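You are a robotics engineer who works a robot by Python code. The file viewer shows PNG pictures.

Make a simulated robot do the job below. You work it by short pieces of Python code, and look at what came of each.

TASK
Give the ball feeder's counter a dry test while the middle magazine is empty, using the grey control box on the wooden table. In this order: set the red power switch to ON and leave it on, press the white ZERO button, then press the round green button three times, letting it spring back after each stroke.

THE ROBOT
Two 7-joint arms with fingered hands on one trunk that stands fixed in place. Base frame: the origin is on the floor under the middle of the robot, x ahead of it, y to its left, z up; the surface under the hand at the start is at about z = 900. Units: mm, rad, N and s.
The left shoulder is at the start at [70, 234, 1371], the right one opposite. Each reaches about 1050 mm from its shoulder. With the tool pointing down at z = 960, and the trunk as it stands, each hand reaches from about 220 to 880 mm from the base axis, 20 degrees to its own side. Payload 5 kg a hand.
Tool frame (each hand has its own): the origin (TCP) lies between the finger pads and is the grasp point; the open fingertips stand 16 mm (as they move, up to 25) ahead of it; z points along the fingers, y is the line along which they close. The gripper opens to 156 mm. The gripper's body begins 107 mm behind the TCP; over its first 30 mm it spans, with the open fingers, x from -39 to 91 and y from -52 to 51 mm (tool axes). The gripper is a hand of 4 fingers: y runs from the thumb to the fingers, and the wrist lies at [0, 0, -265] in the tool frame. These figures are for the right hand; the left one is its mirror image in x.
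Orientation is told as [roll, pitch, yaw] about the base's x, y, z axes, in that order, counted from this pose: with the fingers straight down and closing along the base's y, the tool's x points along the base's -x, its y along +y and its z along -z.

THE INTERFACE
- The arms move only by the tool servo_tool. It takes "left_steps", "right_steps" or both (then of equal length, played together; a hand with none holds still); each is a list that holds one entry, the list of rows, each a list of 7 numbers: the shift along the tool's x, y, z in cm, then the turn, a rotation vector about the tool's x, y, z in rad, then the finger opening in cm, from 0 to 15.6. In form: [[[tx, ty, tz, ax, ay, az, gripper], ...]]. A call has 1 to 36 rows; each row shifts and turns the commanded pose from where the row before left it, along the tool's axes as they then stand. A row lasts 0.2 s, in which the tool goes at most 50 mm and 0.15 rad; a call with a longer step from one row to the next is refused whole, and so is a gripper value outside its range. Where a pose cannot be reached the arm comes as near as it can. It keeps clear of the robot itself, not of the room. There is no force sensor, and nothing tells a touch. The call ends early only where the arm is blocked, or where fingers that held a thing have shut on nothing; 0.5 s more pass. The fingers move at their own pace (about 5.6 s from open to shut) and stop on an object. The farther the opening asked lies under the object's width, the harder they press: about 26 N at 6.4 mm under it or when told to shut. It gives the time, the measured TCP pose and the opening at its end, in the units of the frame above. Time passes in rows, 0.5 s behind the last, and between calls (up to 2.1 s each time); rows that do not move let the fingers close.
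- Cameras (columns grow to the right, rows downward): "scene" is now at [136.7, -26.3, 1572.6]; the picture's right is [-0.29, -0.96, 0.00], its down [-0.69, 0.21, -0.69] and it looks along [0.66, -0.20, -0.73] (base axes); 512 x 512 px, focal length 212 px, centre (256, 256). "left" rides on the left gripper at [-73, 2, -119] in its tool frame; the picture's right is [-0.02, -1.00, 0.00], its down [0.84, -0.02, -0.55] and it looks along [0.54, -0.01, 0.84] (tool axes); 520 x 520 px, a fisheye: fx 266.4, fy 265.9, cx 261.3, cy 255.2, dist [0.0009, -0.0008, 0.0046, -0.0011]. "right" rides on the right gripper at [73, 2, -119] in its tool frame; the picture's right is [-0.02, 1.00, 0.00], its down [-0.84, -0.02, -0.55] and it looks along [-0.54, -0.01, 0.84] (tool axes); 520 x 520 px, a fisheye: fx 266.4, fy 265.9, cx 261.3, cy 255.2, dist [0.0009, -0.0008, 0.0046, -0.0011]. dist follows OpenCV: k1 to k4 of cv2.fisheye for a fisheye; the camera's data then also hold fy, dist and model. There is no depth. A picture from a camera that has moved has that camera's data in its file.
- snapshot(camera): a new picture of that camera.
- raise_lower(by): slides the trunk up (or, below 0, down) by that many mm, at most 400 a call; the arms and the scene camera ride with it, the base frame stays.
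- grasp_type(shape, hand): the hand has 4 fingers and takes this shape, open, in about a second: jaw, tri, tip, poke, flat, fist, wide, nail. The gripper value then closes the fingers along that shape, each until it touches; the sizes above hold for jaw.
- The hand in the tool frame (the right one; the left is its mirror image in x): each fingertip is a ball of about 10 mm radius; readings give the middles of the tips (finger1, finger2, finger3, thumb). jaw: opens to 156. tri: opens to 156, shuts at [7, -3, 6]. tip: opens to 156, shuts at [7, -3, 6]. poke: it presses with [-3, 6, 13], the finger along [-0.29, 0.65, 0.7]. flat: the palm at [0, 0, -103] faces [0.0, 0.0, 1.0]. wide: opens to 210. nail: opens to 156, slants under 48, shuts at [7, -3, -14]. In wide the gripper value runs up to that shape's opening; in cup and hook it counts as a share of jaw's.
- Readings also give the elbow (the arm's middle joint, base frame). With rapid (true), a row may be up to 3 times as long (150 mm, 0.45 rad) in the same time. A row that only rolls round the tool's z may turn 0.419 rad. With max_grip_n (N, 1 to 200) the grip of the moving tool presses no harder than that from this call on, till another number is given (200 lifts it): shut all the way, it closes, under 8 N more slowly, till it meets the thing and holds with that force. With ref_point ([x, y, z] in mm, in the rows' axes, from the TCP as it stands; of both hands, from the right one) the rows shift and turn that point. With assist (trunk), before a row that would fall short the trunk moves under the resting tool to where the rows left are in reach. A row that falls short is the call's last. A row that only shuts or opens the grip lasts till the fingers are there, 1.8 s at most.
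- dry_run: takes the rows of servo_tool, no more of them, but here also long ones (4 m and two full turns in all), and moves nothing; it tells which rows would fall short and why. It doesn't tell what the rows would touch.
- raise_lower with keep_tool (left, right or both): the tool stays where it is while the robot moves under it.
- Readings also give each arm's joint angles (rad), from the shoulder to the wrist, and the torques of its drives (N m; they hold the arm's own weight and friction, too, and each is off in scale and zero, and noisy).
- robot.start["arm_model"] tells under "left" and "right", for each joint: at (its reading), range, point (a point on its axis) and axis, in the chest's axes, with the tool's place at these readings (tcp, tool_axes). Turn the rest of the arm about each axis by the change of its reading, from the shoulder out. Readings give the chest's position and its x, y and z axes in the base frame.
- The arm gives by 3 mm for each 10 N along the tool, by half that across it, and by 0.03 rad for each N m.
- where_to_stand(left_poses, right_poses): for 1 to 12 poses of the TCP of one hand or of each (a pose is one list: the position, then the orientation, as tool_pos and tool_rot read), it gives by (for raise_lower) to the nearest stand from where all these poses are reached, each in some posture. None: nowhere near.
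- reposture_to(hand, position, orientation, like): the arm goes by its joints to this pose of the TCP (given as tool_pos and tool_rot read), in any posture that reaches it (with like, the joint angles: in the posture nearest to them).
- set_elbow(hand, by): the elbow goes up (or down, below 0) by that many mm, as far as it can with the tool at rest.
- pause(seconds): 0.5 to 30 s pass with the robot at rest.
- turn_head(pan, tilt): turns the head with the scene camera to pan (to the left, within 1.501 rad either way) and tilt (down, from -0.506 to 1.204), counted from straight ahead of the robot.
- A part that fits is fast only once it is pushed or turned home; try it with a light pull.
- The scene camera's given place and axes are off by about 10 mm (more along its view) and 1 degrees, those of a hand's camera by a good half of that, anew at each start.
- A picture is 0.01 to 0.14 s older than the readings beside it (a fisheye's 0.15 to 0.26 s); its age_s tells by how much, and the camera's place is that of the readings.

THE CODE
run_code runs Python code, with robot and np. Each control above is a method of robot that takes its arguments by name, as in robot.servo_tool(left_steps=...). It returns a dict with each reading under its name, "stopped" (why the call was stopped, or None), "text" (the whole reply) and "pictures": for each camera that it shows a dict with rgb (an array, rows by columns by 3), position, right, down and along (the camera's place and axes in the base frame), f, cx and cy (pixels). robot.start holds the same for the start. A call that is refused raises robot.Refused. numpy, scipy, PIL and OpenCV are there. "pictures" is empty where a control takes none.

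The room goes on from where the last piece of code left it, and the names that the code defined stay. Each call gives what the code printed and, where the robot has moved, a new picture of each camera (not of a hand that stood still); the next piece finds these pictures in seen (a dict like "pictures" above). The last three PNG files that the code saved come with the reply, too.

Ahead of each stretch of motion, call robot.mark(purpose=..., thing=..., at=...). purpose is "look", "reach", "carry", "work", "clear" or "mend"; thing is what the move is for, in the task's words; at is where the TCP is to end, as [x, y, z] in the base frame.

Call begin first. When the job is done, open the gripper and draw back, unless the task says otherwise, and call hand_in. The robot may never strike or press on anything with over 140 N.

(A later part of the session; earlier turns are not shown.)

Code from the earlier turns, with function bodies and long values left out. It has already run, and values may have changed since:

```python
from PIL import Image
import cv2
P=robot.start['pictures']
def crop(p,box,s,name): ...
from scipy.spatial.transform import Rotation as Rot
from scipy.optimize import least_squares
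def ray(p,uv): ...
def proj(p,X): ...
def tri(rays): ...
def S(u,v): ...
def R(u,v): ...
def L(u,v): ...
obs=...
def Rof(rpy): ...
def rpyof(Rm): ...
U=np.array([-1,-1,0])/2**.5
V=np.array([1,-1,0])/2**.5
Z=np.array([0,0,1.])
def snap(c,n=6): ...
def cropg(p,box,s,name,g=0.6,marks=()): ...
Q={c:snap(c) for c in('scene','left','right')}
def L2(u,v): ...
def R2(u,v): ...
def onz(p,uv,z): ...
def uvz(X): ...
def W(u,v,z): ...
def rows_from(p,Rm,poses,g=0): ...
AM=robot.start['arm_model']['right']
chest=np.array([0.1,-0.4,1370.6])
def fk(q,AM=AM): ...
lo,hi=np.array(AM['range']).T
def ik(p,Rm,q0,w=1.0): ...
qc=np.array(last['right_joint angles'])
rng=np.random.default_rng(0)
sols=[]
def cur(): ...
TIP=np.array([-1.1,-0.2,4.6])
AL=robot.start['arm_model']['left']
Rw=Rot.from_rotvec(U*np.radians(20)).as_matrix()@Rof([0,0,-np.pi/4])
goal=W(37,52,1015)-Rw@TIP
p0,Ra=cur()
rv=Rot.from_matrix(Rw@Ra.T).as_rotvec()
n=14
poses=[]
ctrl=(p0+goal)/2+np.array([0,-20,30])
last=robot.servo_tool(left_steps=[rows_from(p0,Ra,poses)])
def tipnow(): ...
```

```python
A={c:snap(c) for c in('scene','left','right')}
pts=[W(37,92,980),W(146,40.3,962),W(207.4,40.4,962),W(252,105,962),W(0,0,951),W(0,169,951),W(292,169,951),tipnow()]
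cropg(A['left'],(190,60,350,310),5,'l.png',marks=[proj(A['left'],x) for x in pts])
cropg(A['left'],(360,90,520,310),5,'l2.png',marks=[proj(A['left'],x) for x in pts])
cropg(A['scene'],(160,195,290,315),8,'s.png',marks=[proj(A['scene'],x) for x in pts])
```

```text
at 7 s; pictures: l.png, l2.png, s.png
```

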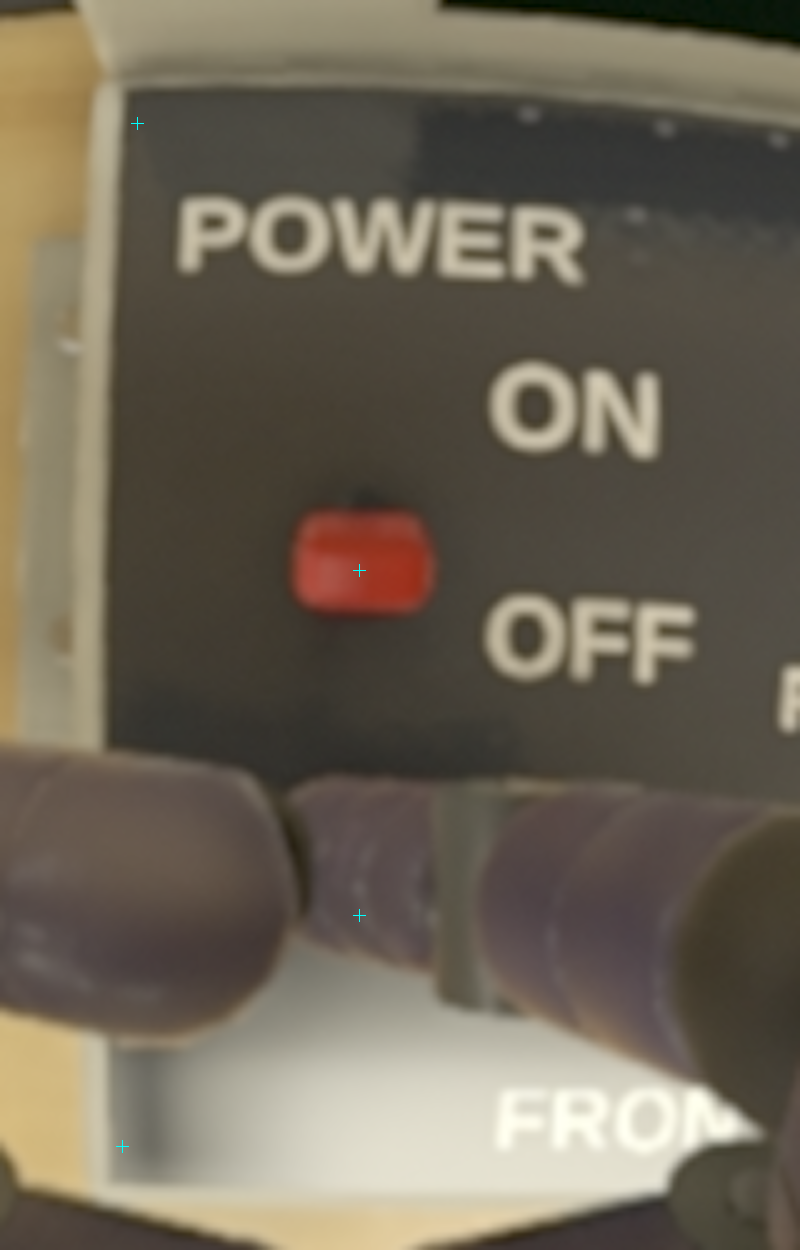

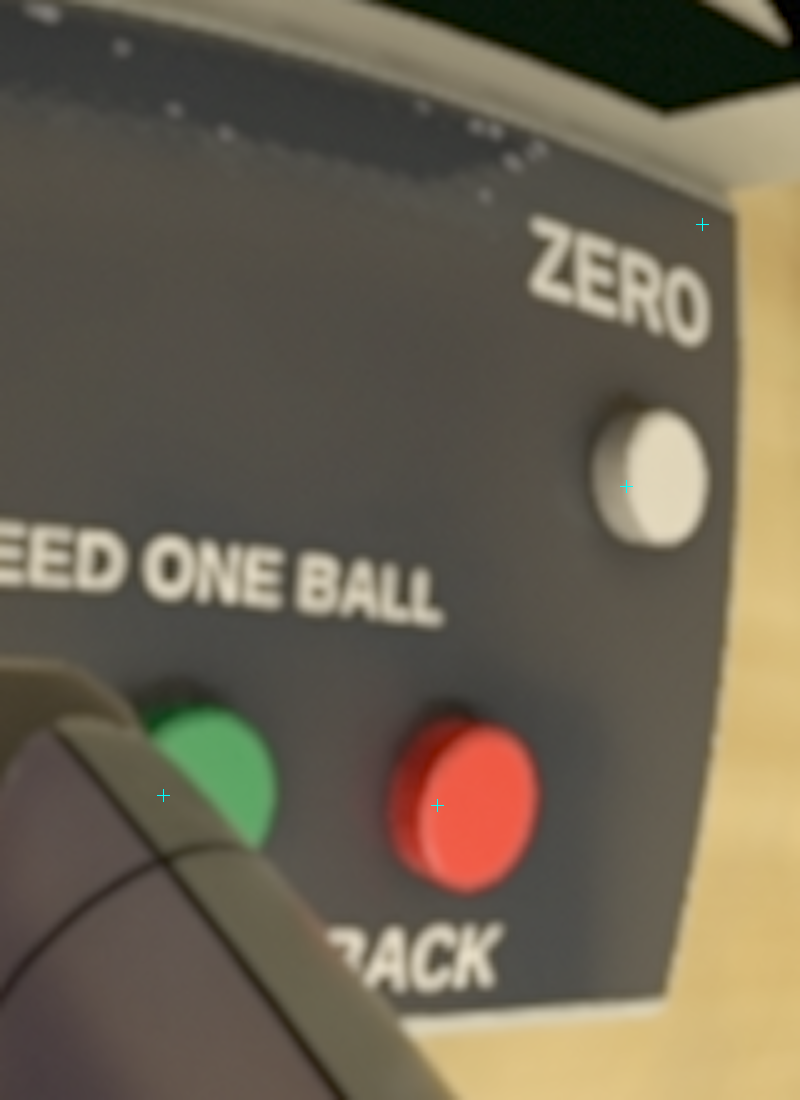

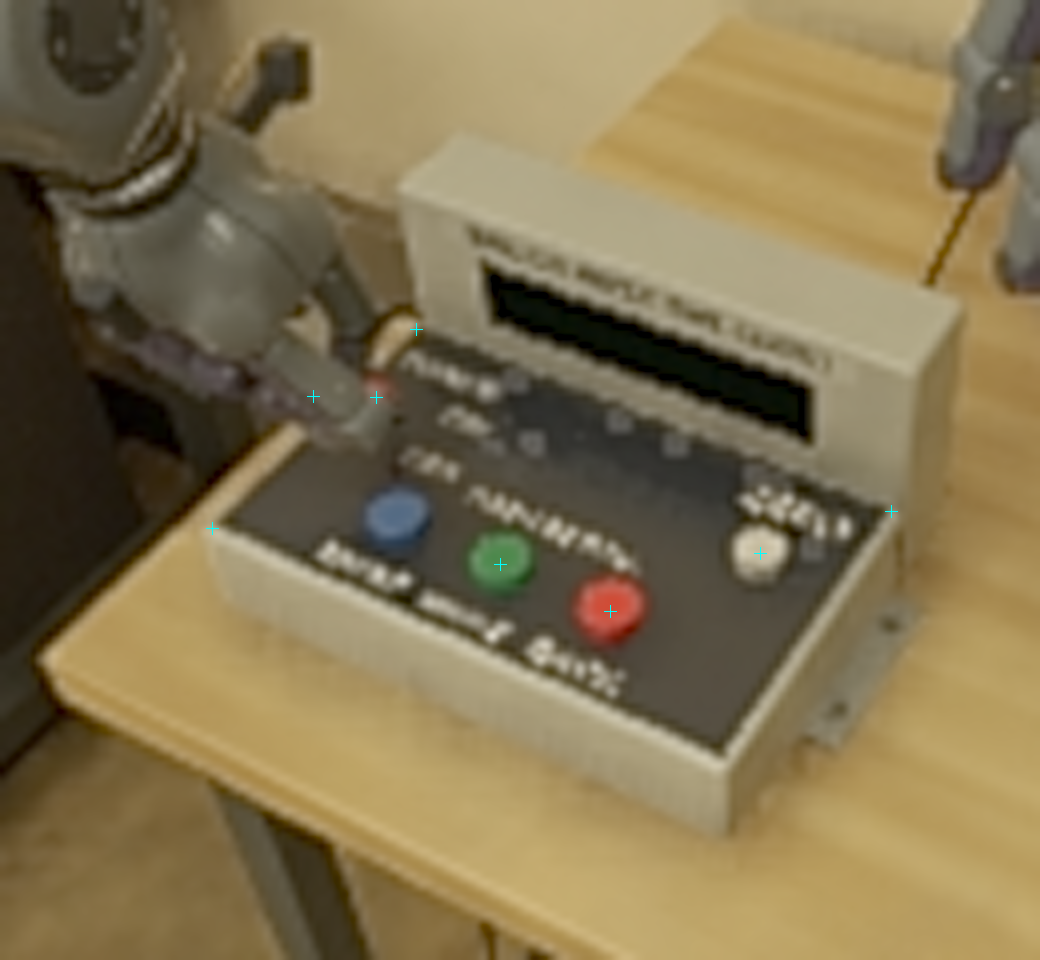

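```python
def tipsW(r,h):
    return np.array(r[h+'_tool_pos'])+np.array(r[h+'_fingertips'])@Rof(r[h+'_tool_rot']).T
def outline(p,X,rad=10,n=24):
    d=X-p['position']; D=np.linalg.norm(d); d/=D
    a=np.cross(d,[.3,.5,.1]);a/=np.linalg.norm(a);b=np.cross(d,a)
    return [proj(p,X+rad*(np.cos(t)*a+np.sin(t)*b)) for t in np.linspace(0,2*np.pi,n,endpoint=False)]
def cropa(p,box,s,g=.55,marks=()):
    a=p.get('rgbf',p['rgb'].astype(float))[box[1]:box[3],box[0]:box[2]]
    a=cv2.resize(a,None,fx=s,fy=s,interpolation=cv2.INTER_CUBIC)
    a=(255*(np.clip(a,0,255)/255)**g).astype(np.uint8).copy()
    for m in marks:
        q=(np.array(m)+.5-box[:2])*s; cv2.circle(a,(int(q[0]),int(q[1])),1,(0,255,255),-1)
    return a
for h in('left','right'):
    m=sum([outline(P[h],x) for x in tipsW(robot.start,h)],[])
    print(h,[proj(P[h],x) for x in tipsW(robot.start,h)])
    Image.fromarray(np.hstack([cropa(P[h],(60,170,160,300),6,marks=m),cropa(P[h],(360,170,460,300),6,marks=m)])).save(h+'.png')
m=sum([outline(A['left'],x) for x in tipsW(last,'left')],[])
Image.fromarray(cropa(A['left'],(180,190,340,360),6,marks=m)).save('a.png')
rA=last
```

```text
left [array([107.63, 205.68]), array([124.07, 268.27]), array([394.08, 273.57]), array([413.47, 212.77])]
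right [array([412.91, 203.93]), array([395.23, 269.32]), array([123.44, 274.13]), array([103.89, 210.93])]
at 7 s; pictures: left.png, right.png, a.png
```

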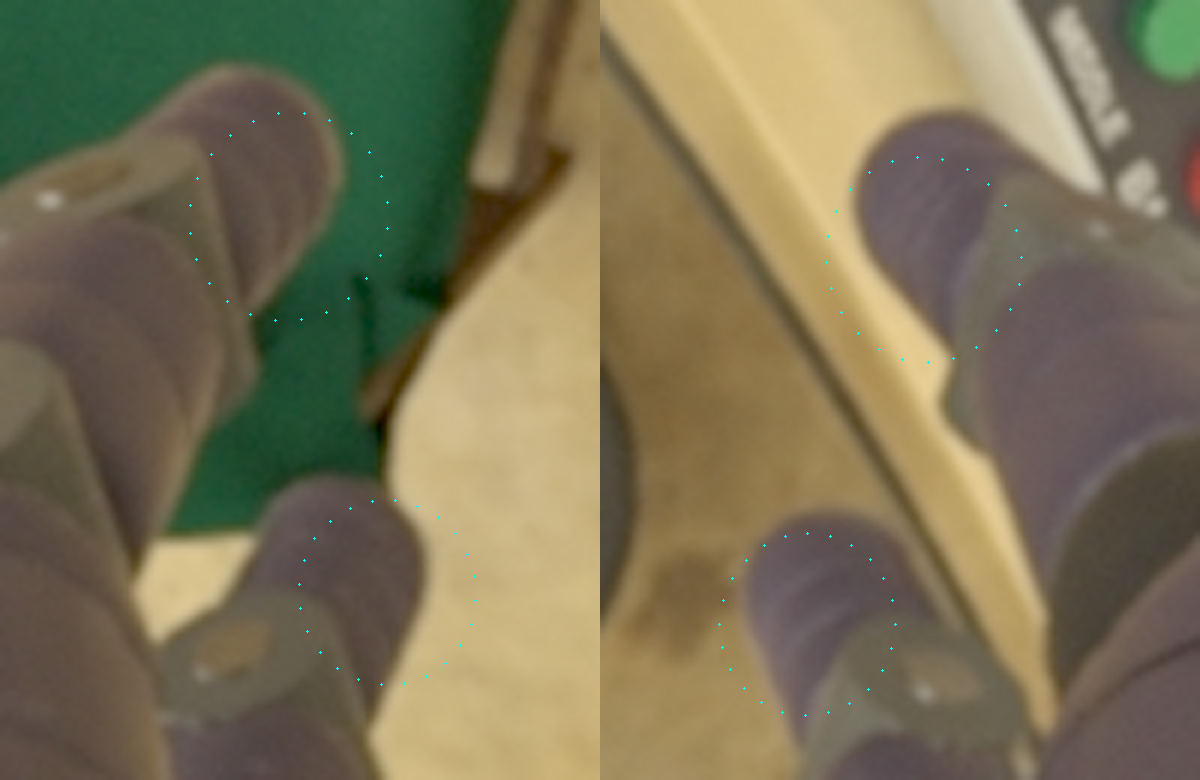

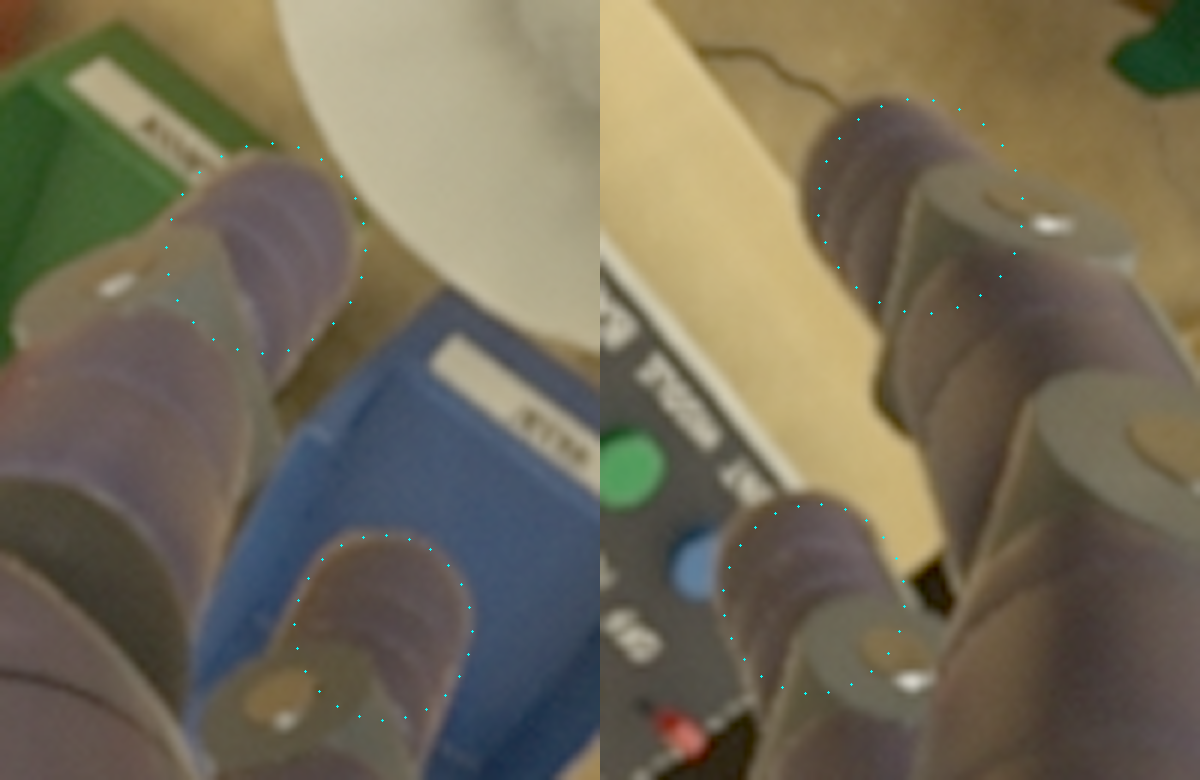

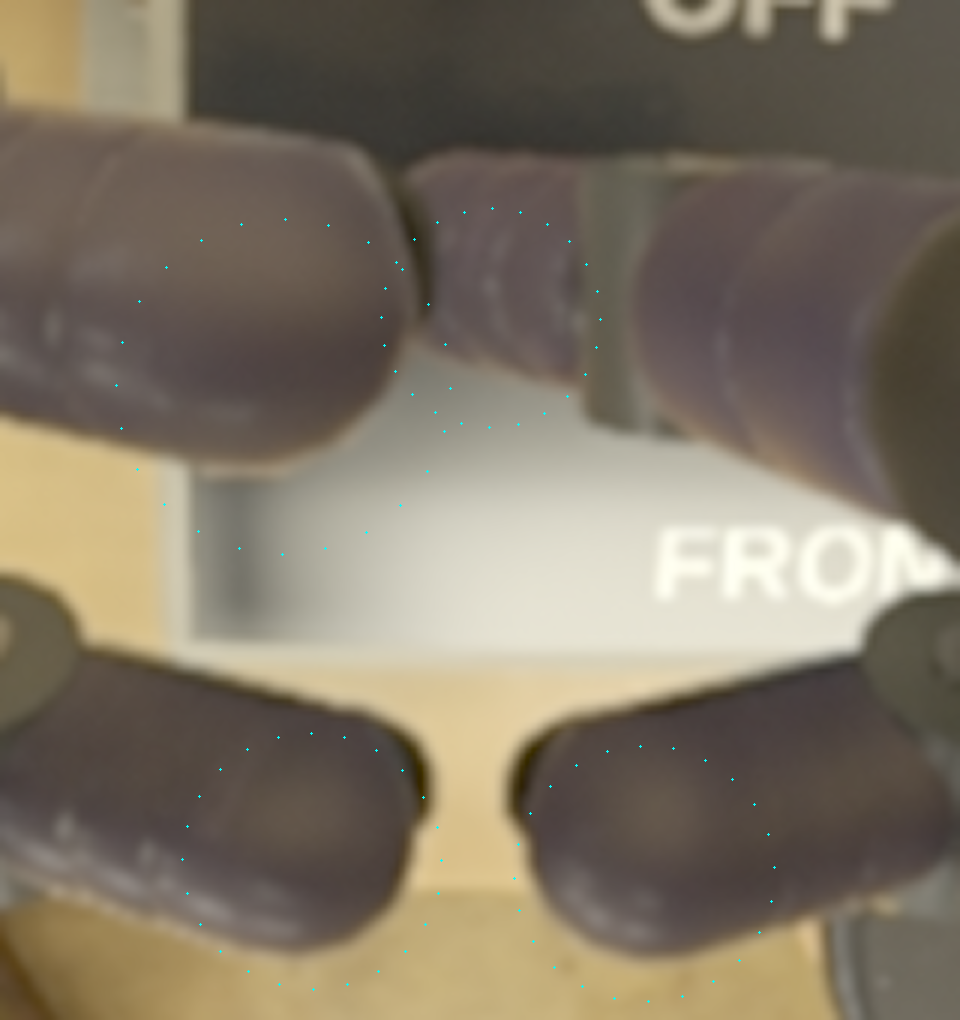

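```python
def C(box,s): return lambda u,v:(box[0]+u/s-.5,box[1]+v/s-.5)
A1=C((190,60),5);A2=C((360,90),5);A3=C((180,190),6)
views={'scene':(P['scene'],0),'right':(P['right'],1),'left':(P['left'],2),'A':(A['left'],2)}
ob={k:dict(v) for k,v in obs.items() if k!='tip'}
ob['head']=dict(left=L2(512,492),right=R2(472,448),scene=S(297,391),A=A1(363,562))
ob['FL']['A']=A1(108,1184);ob['BL']['A']=A1(124,90);ob['BR']['A']=A2(737,214);ob['FR']['A']=A2(665,996)
ob['white']['A']=A2(668,478);ob['red']['A']=A2(478,807)
ob['Oon']=dict(A=A1(533,408),left=L2(603,545))
ob['Ooff']=dict(A=A1(528,637),left=L2(385,725),right=R2(330,120))
ob['Opow']=dict(A=A1(288,236),left=L2(603,92))
ob['Ozero']=dict(A=A2(688,307),right=R(297,454))
known=[]
for h,ds in (('left',[(-47,-50),(-48,-24),(24,-23),(31,-47)]),('right',[(-17,-3),(-7,-11),(2,-2),(-3,8)])):
    for X,d in zip(tipsW(robot.start,h),ds): known.append((h,X,proj(P[h],X)+np.array(d)/6))
for X,uv in zip(tipsW(rA,'left'),[(262,305),(300,828),(642,833),(485,260)]): known.append(('A',X,np.array(A3(*uv))))
def corr(p,d):
    B=np.array([p['right'],p['down'],p['along']]).T
    B2=B@Rot.from_rotvec(d[3:]).as_matrix(); q=dict(p)
    q.update(position=p['position']+B@d[:3],right=B2[:,0],down=B2[:,1],along=B2[:,2]); return q
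groups=[['FL','FR','BL','BR','Oon','Ooff','Opow','Ozero'],['green','red','blue'],['topFL','topFR','topBR','topBL']]
def BA():
    names=list(ob); X0=np.array([tri([ray(views[c][0],uv) for c,uv in ob[k].items()])[0] for k in names])
    def f(x):
        D=x[:18].reshape(3,6); X=dict(zip(names,x[18:].reshape(-1,3)))
        cv={k:corr(p,D[i]) for k,(p,i) in views.items()}; r=[]
        for k in names:
            for c,uv in ob[k].items(): r+=list((proj(cv[c],X[k])-uv)/.5)
        for c,Xk,uv in known: r+=list((proj(cv[c],Xk)-uv)/1.3)
        for g in groups:
            z=np.array([X[k][2] for k in g]); r+=list((z-z.mean())/.3)
        for i,s in enumerate((1,.6,.6)): r+=list(D[i]/(s*np.array([7,7,14,.015,.015,.015])))
        return np.array(r)
    s=least_squares(f,np.r_[np.zeros(18),X0.ravel()],loss='soft_l1',x_scale='jac')
    D=s.x[:18].reshape(3,6); X=dict(zip(names,s.x[18:].reshape(-1,3)))
    print('rms',np.sqrt(np.mean(s.fun**2)));print(D[:,:3],np.degrees(D[:,3:]))
    for k in names: print(k,uvz(X[k]))
    return D,X
D,X=BA()
```

```text
rms 0.5646822967411997
[[ 3.07  2.72 -8.24]
 [-0.68 -0.68 -1.38]
 [-1.11  4.46  6.97]] [[ 0.25 -0.32 -0.27]
 [-0.43  0.46  0.29]
 [ 0.09  0.8   0.27]]
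green [147.02  36.23 970.46]
red [208.56  36.8  970.46]
blue [ 86.17  36.38 970.5 ]
white [253.08 100.82 971.42]
FL [  2.23  -5.68 960.77]
FR [292.2   -5.28 960.69]
BR [292.32 163.56 960.74]
BL [  2.45 162.52 960.82]
topFL [   3.71  167.73 1051.53]
topFR [ 296.53  169.79 1051.54]
topBR [ 299.02  222.99 1051.52]
topBL [   1.15  226.58 1051.53]
botFR [293.99  -8.1  901.  ]
scr1 [308.02  78.54 905.25]
scr2 [308.04 138.49 906.08]
head [ 38.73  86.26 988.79]
Oon [ 63.28 112.38 960.72]
Ooff [ 63.39  78.65 960.69]
Opow [ 27.59 137.53 960.73]
Ozero [273.71 139.17 960.64]
at 7 s; pictures: none, as the robot has not moved
```

```python
TIP=np.array([0,-0.2,6.3])
def tcp(a): return W(*a)-Rw@TIP
def go(pts,purpose,thing):
    global last
    robot.mark(purpose=purpose,thing=thing,at=[float(x) for x in tcp(pts[-1])])
    p0,Ra=cur()
    last=robot.servo_tool(left_steps=[rows_from(p0,Ra,[(tcp(a),Rw) for a in pts])])
    print(purpose,'stopped',last['stopped'],'tip',uvz(tipnow()),'rot',last['left_tool_rot'],'thumb',last['left_fingertips'][3],'tau',last['left_joint torques'])
go([(38,53,1005),(38.5,56,995),(38.5,61,991),(38.5,65,990.5)],'reach','red power switch')
go([(38.5,v,990.5) for v in (70,74,78,82,85,88)],'work','red power switch')
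```

```text
reach stopped None tip [ 37.83  66.06 989.83] rot [-0.001, -0.354, -0.789] thumb [-0.1, -0.2, 6.3] tau [30.7, 0.49, 11.23, 3.15, 1.42, -0.6, 0.29]
work stopped None tip [ 39.16  89.03 991.92] rot [-0.001, -0.352, -0.782] thumb [-0.1, -0.2, 6.3] tau [31.53, 0.16, 10.47, 3.39, 1.44, -0.58, 0.26]
at 10 s; pictures: scene, left
```

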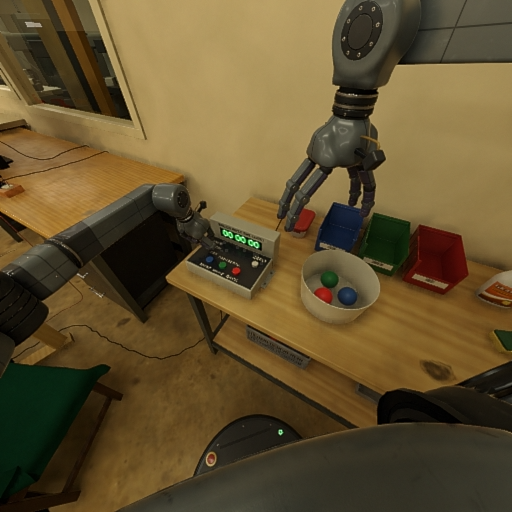

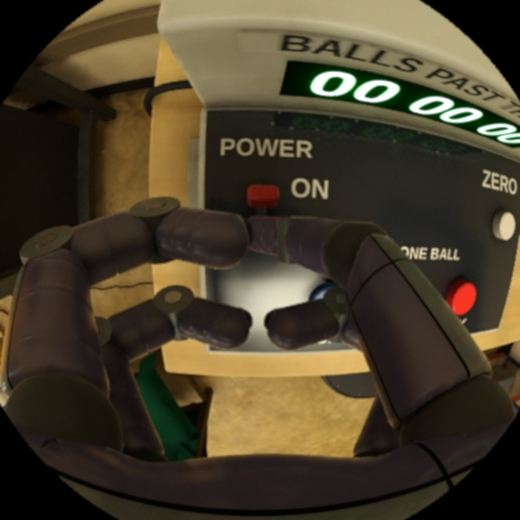

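```python
B={'left':snap('left')}
go([(40,85,999),(48,81,1012),(72,79,1020),(108,78,1023),(150,78,1023),(192,78,1021),(226,79,1017),(246,80,1011),(253,81,1005)],'reach','white ZERO button')
Cc={'left':snap('left')}
pc=corr(Cc['left'],D[2]); pb=corr(B['left'],D[2])
cropg(pc,(170,90,350,350),4,'c.png',marks=[proj(pc,X[k]) for k in X])
cropg(pb,(190,90,520,370),3,'b.png',marks=[proj(pb,X[k]) for k in X])
```

```text
reach stopped None tip [ 249.84   78.13 1004.01] rot [0.009, -0.35, -0.793] thumb [-0.1, -0.2, 6.3] tau [26.19, -1.27, 12.85, 2.82, 1.3, -0.58, 0.2]
at 12 s; pictures: scene, left, c.png, b.png
```

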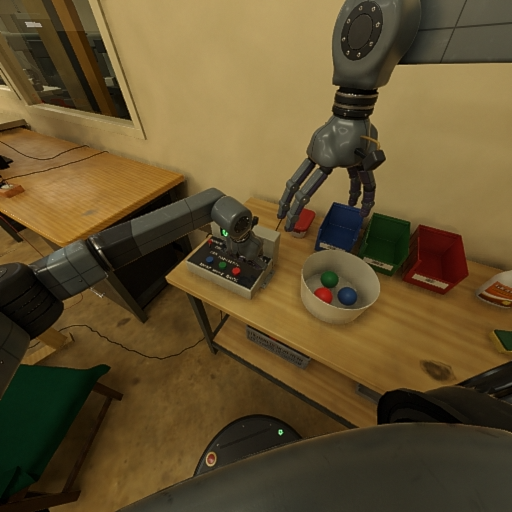

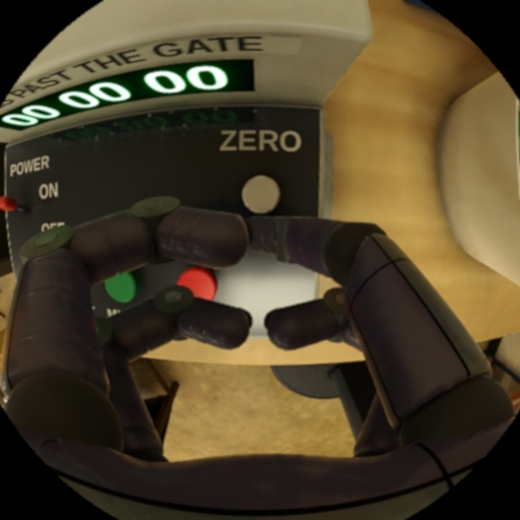

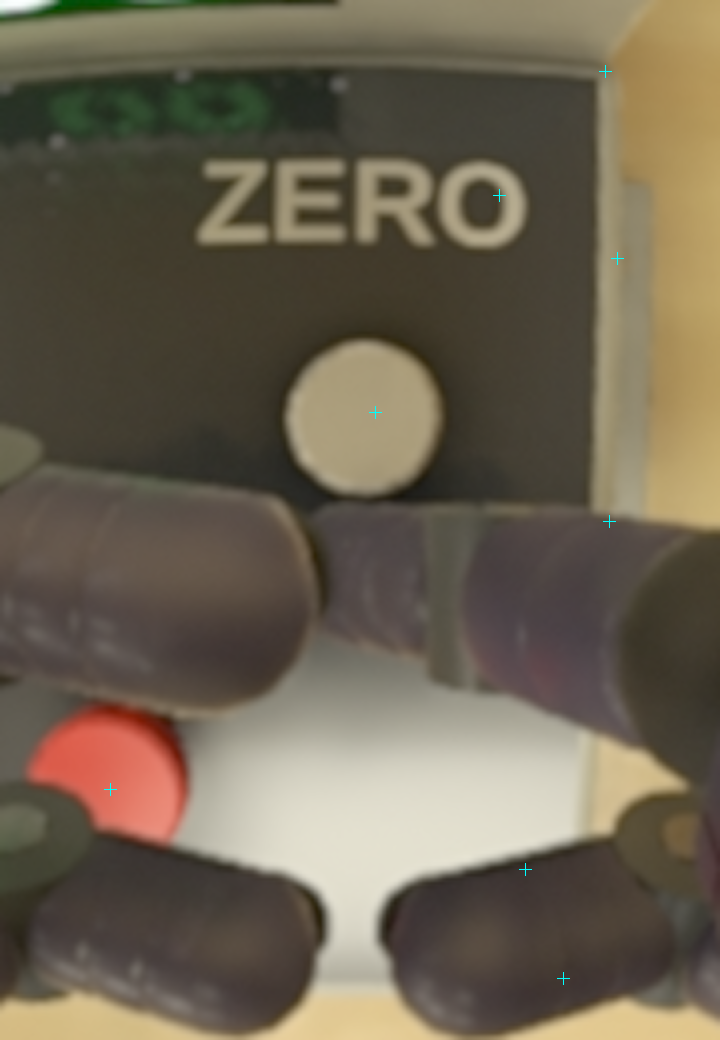

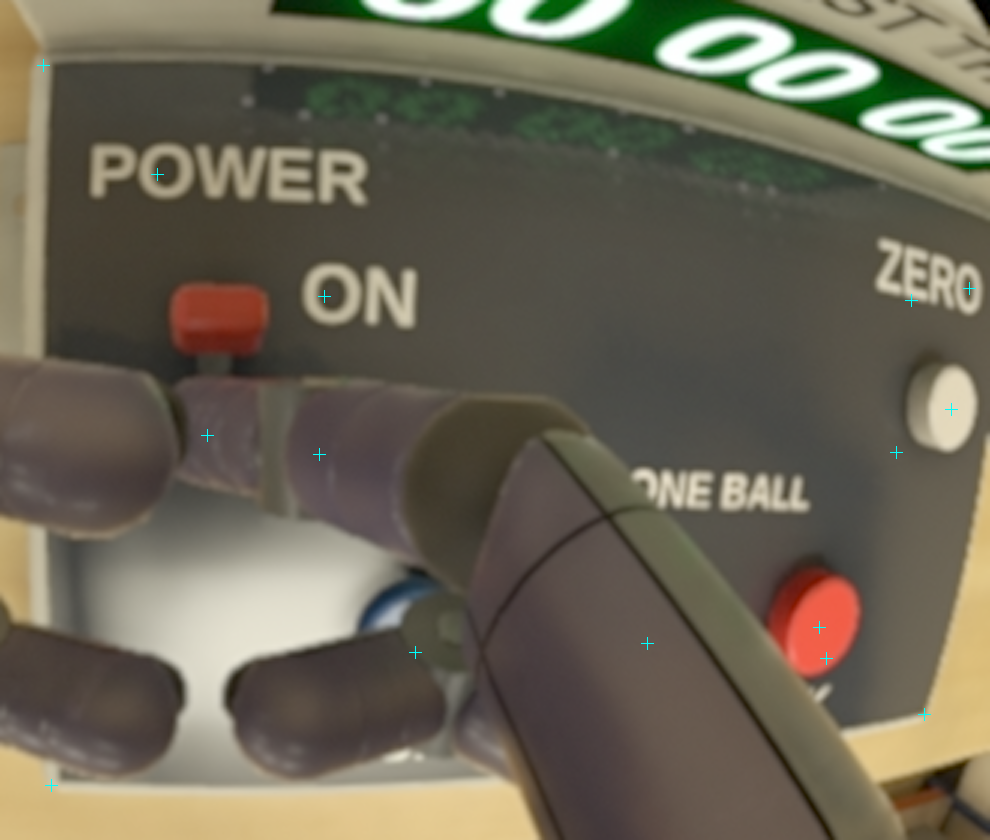

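```python
C1=C((170,90),4);B1=C((190,90),3)
views['C']=(Cc['left'],2);views['B']=(B['left'],2)
ob['white']['C']=C1(364,418);ob['Ozero']['C']=C1(483,205);ob['BR']['C']=C1(595,80);ob['FR']['C']=C1(575,983)
ob['white']['B']=B1(950,408);ob['red']['B']=B1(824,625);ob['Oon']['B']=B1(331,294);ob['Opow']['B']=B1(161,171);ob['BL']['B']=B1(50,63);ob['FL']['B']=B1(58,781);ob['FR']['B']=B1(927,712)
D,X=BA()
print(uvz(onz(corr(Cc['left'],D[2]),C1(364,418),X['white'][2])))
w=uvz(X['white']); zc=w[2]+10
go([(251,86,1001),(w[0],w[1]-4,995),(w[0],w[1],zc+8),(w[0],w[1],zc+4)],'reach','white ZERO button')
r_free=last; E0=snap('left',3)
def rel(ds,purpose,thing):
    global last
    p0,Ra=cur(); dW=[d[0]*U+d[1]*V+d[2]*Z for d in ds]
    robot.mark(purpose=purpose,thing=thing,at=[float(x) for x in p0+np.sum(dW,0)])
    last=robot.servo_tool(left_steps=[[[float(x) for x in Ra.T@d/10]+[0,0,0,0] for d in dW]])
    print(purpose,'stopped',last['stopped'],'tip',uvz(tipnow()),'tcp',uvz(last['left_tool_pos']),'rot',last['left_tool_rot'],'thumb',last['left_fingertips'][3],'tau',last['left_joint torques'])
dz=zc-7.5-tipnow()[2]; print('dz',dz,'tcp',uvz(last['left_tool_pos']))
rel([(0,0,dz/4)]*4,'work','white ZERO button')
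E1=snap('left',3)
Image.fromarray(np.hstack([cropa(E0,(210,150,330,300),5),cropa(E1,(210,150,330,300),5)])).save('e.png')
RR=snap('right',4)
Image.fromarray(np.hstack([cropa(A['right'],(285,210,345,275),10),cropa(RR,(285,210,345,275),10)])).save('r.png')
```

```text
rms 0.8524835179566476
[[ 2.07  3.96 -6.63]
 [-0.76 -0.72 -1.27]
 [-0.55  5.16  6.44]] [[ 0.35 -0.26 -0.21]
 [-0.44  0.51  0.33]
 [ 0.4   0.6   0.53]]
green [146.99  36.09 970.82]
red [208.69  36.78 970.81]
blue [ 86.36  36.67 970.86]
white [251.78 100.21 972.12]
FL [  2.95  -4.61 960.94]
FR [293.11  -5.83 960.92]
BR [291.27 162.4  961.02]
BL [  3.61 163.81 961.08]
topFL [   4.25  167.44 1052.21]
topFR [ 296.65  169.27 1052.21]
topBR [ 299.19  222.34 1052.2 ]
topBL [   1.73  226.2  1052.21]
botFR [293.89  -8.32 901.99]
scr1 [307.9   78.18 906.06]
scr2 [307.95 138.03 906.88]
head [ 38.98  86.55 989.72]
Oon [ 64.33 113.17 960.97]
Ooff [ 63.6   79.02 960.99]
Opow [ 28.43 138.66 960.99]
Ozero [271.64 137.78 961.05]
[251.51 100.25 972.12]
reach stopped None tip [254.21 100.79 987.4 ] rot [-0.004, -0.344, -0.782] thumb [-0.1, -0.2, 6.3] tau [27.94, -1.71, 12.3, 2.97, 1.19, -0.57, 0.28]
dz -12.7824339484946 tcp [253.99  98.57 993.3 ]
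work stopped None tip [254.02 101.19 979.84] tcp [255.69  98.29 985.5 ] rot [-0.008, -0.35, -0.779] thumb [-0.8, 1.7, 6.3] tau [22.47, 0.27, 7.96, 1.24, 0.51, 0.57, 0.28]
at 15 s; pictures: scene, left, e.png, r.png
```

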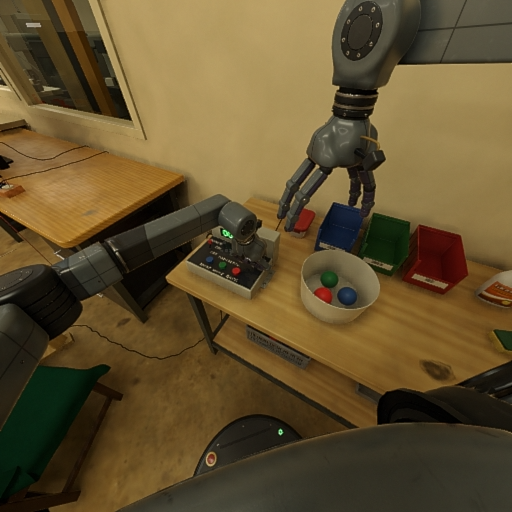

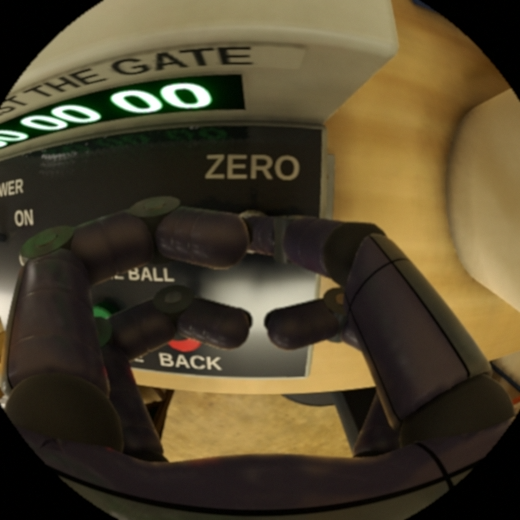

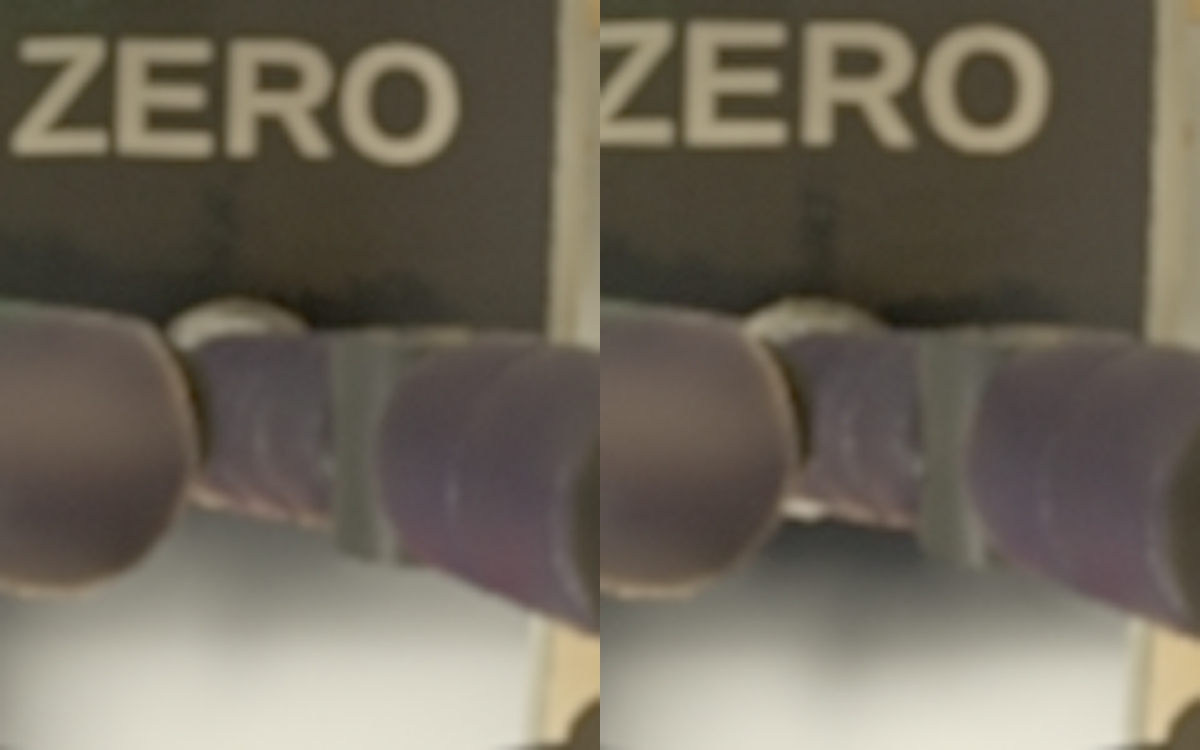

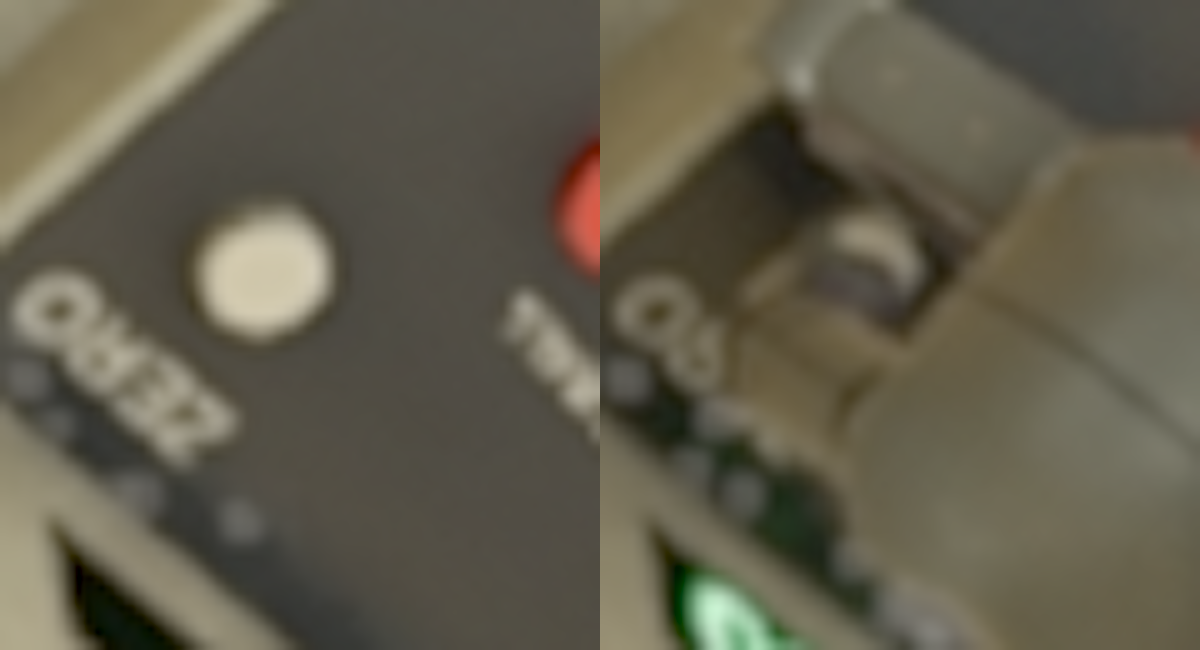

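```python
def force(r,r0):
    q=np.array(r['left_joint angles']); p=fk(q,AL)[0]
    J=np.array([(fk(q+1e-5*np.eye(7)[i],AL)[0]-p)/1e-5/1000 for i in range(7)])
    dt=np.array(r['left_joint torques'])-np.array(r0['left_joint torques'])
    F=np.linalg.lstsq(J,-dt,rcond=None)[0]; return np.array([F@U,F@V,F[2]])
print(force(last,r_free))
rel([(0,0,-2)]*2,'work','white ZERO button')
print(force(last,r_free))
E2=snap('left',3)
Image.fromarray(np.hstack([cropa(E,(225,150,305,280),5) for E in (E0,E1,E2)])).save('e.png')
```

```text
[0.93 0.76 9.04]
work stopped None tip [254.   100.14 980.1 ] tcp [255.97  98.29 985.4 ] rot [-0.006, -0.355, -0.781] thumb [0.1, 2.0, 5.6] tau [18.75, 1.09, 5.03, 0.38, 0.29, 1.4, 0.33]
[ 0.92  1.53 14.86]
at 16 s; pictures: scene, e.png
```

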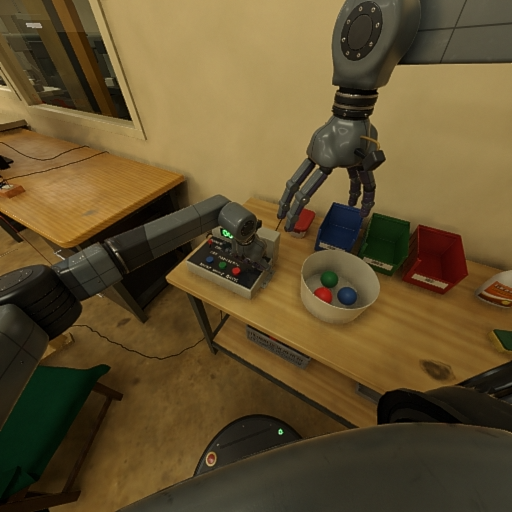

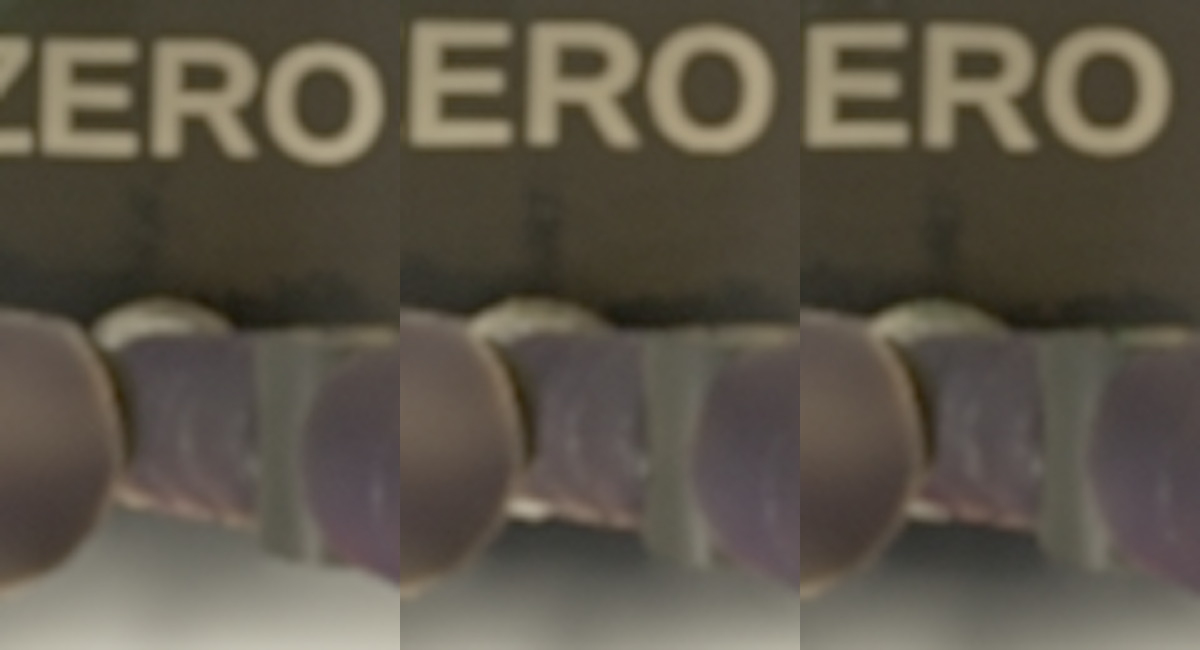

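```python
F={c:snap(c,16) for c in('scene','left','right')}
r_pressed=last
Image.fromarray(np.hstack([cropa(A['scene'],(238,246,274,282),16),cropa(F['scene'],(238,246,274,282),16)])).save('s.png')
def circ(p,c,z,rad,n=28): return [proj(p,W(c[0]+rad*np.cos(t),c[1]+rad*np.sin(t),z)) for t in np.linspace(0,2*np.pi,n,endpoint=False)]
Image.fromarray(np.hstack([cropa(A['right'],(297,223,327,253),20,g=.8),cropa(F['right'],(297,223,327,253),20,g=.8)])).save('r.png')
pf=corr(F['left'],D[2])
cropg(pf,(0,100,350,400),3,'f.png',marks=[proj(pf,X[k]) for k in X]+circ(pf,w,971,12,8))
```

```text
at 16 s; pictures: s.png, r.png, f.png
```

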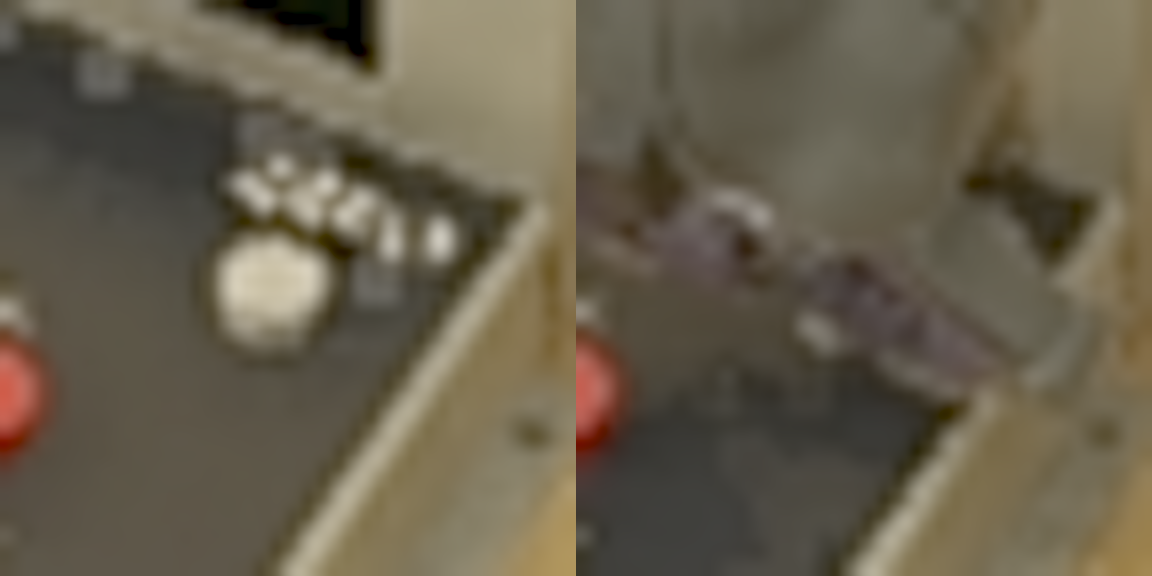

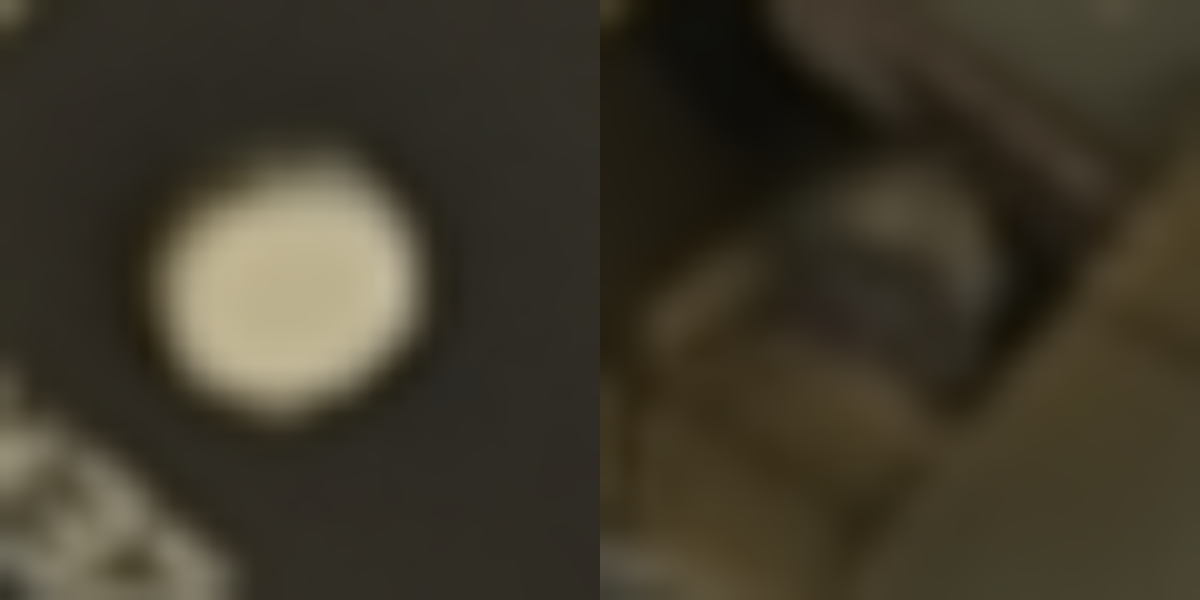

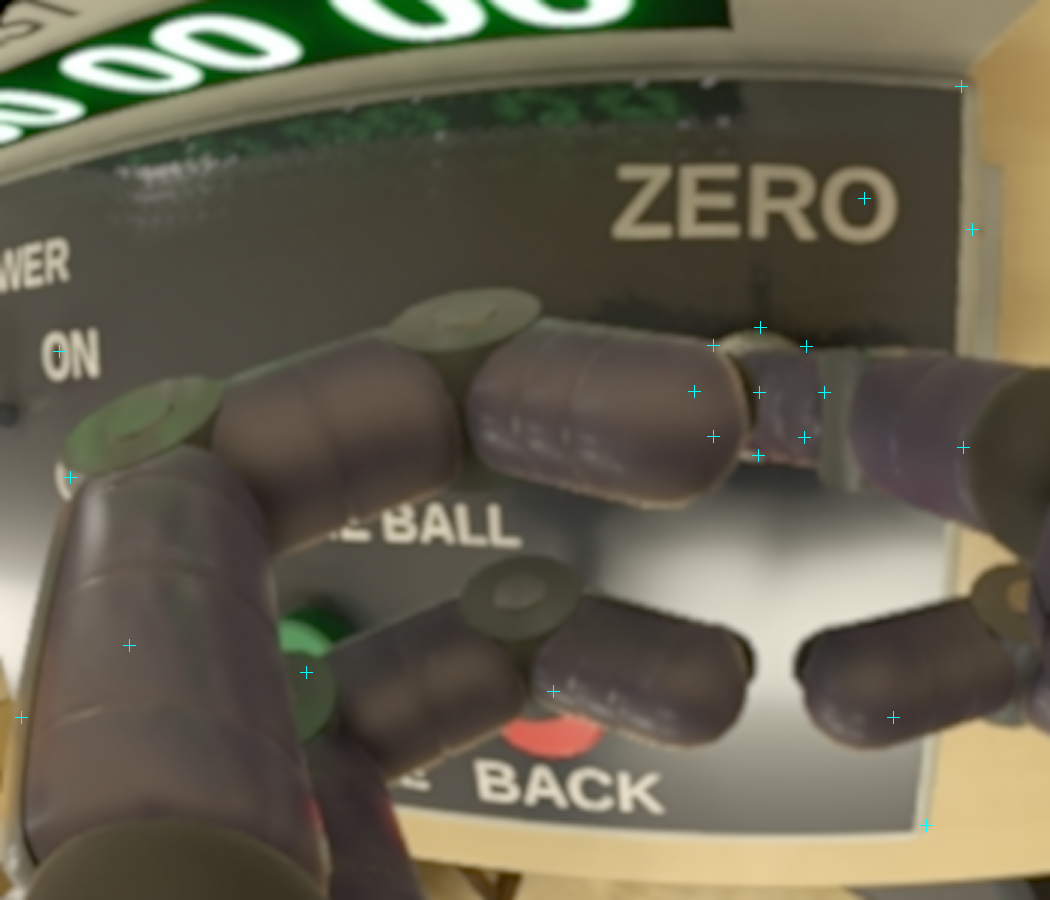

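```python
rel([(0,0,4.7)]*2,'clear','white ZERO button'); r1=last; G1={c:snap(c,8) for c in('left','right')}
rel([(0,0,4.5)]*2,'clear','white ZERO button'); r2=last; G2={c:snap(c,8) for c in('left','right')}
print(force(r_pressed,r2),force(r1,r2),force(r_free,r2))
Image.fromarray(np.hstack([cropa(E,(297,223,327,253),14,g=.6) for E in (F['right'],G1['right'],G2['right'])])).save('r.png')
Image.fromarray(np.hstack([cropa(E,(225,150,305,280),5) for E in (F['left'],G1['left'],G2['left'])])).save('e.png')
```

```text
clear stopped None tip [255.29 100.71 980.1 ] tcp [252.79  98.5  987.6 ] rot [-0.002, -0.349, -0.779] thumb [0.5, -2.5, 7.8] tau [23.77, -2.94, 9.67, 3.47, 1.63, 0.05, 0.27]
clear stopped None tip [256.62 101.06 986.29] tcp [254.49  98.78 992.9 ] rot [-0.006, -0.344, -0.78] thumb [0.1, -2.1, 7.0] tau [27.38, -2.76, 12.42, 2.55, 1.31, -0.44, 0.21]
[ 1.67  3.47 13.49] [-1.9   2.69  3.98] [ 0.75  1.89 -1.32]
at 17 s; pictures: scene, left, r.png, e.png
```

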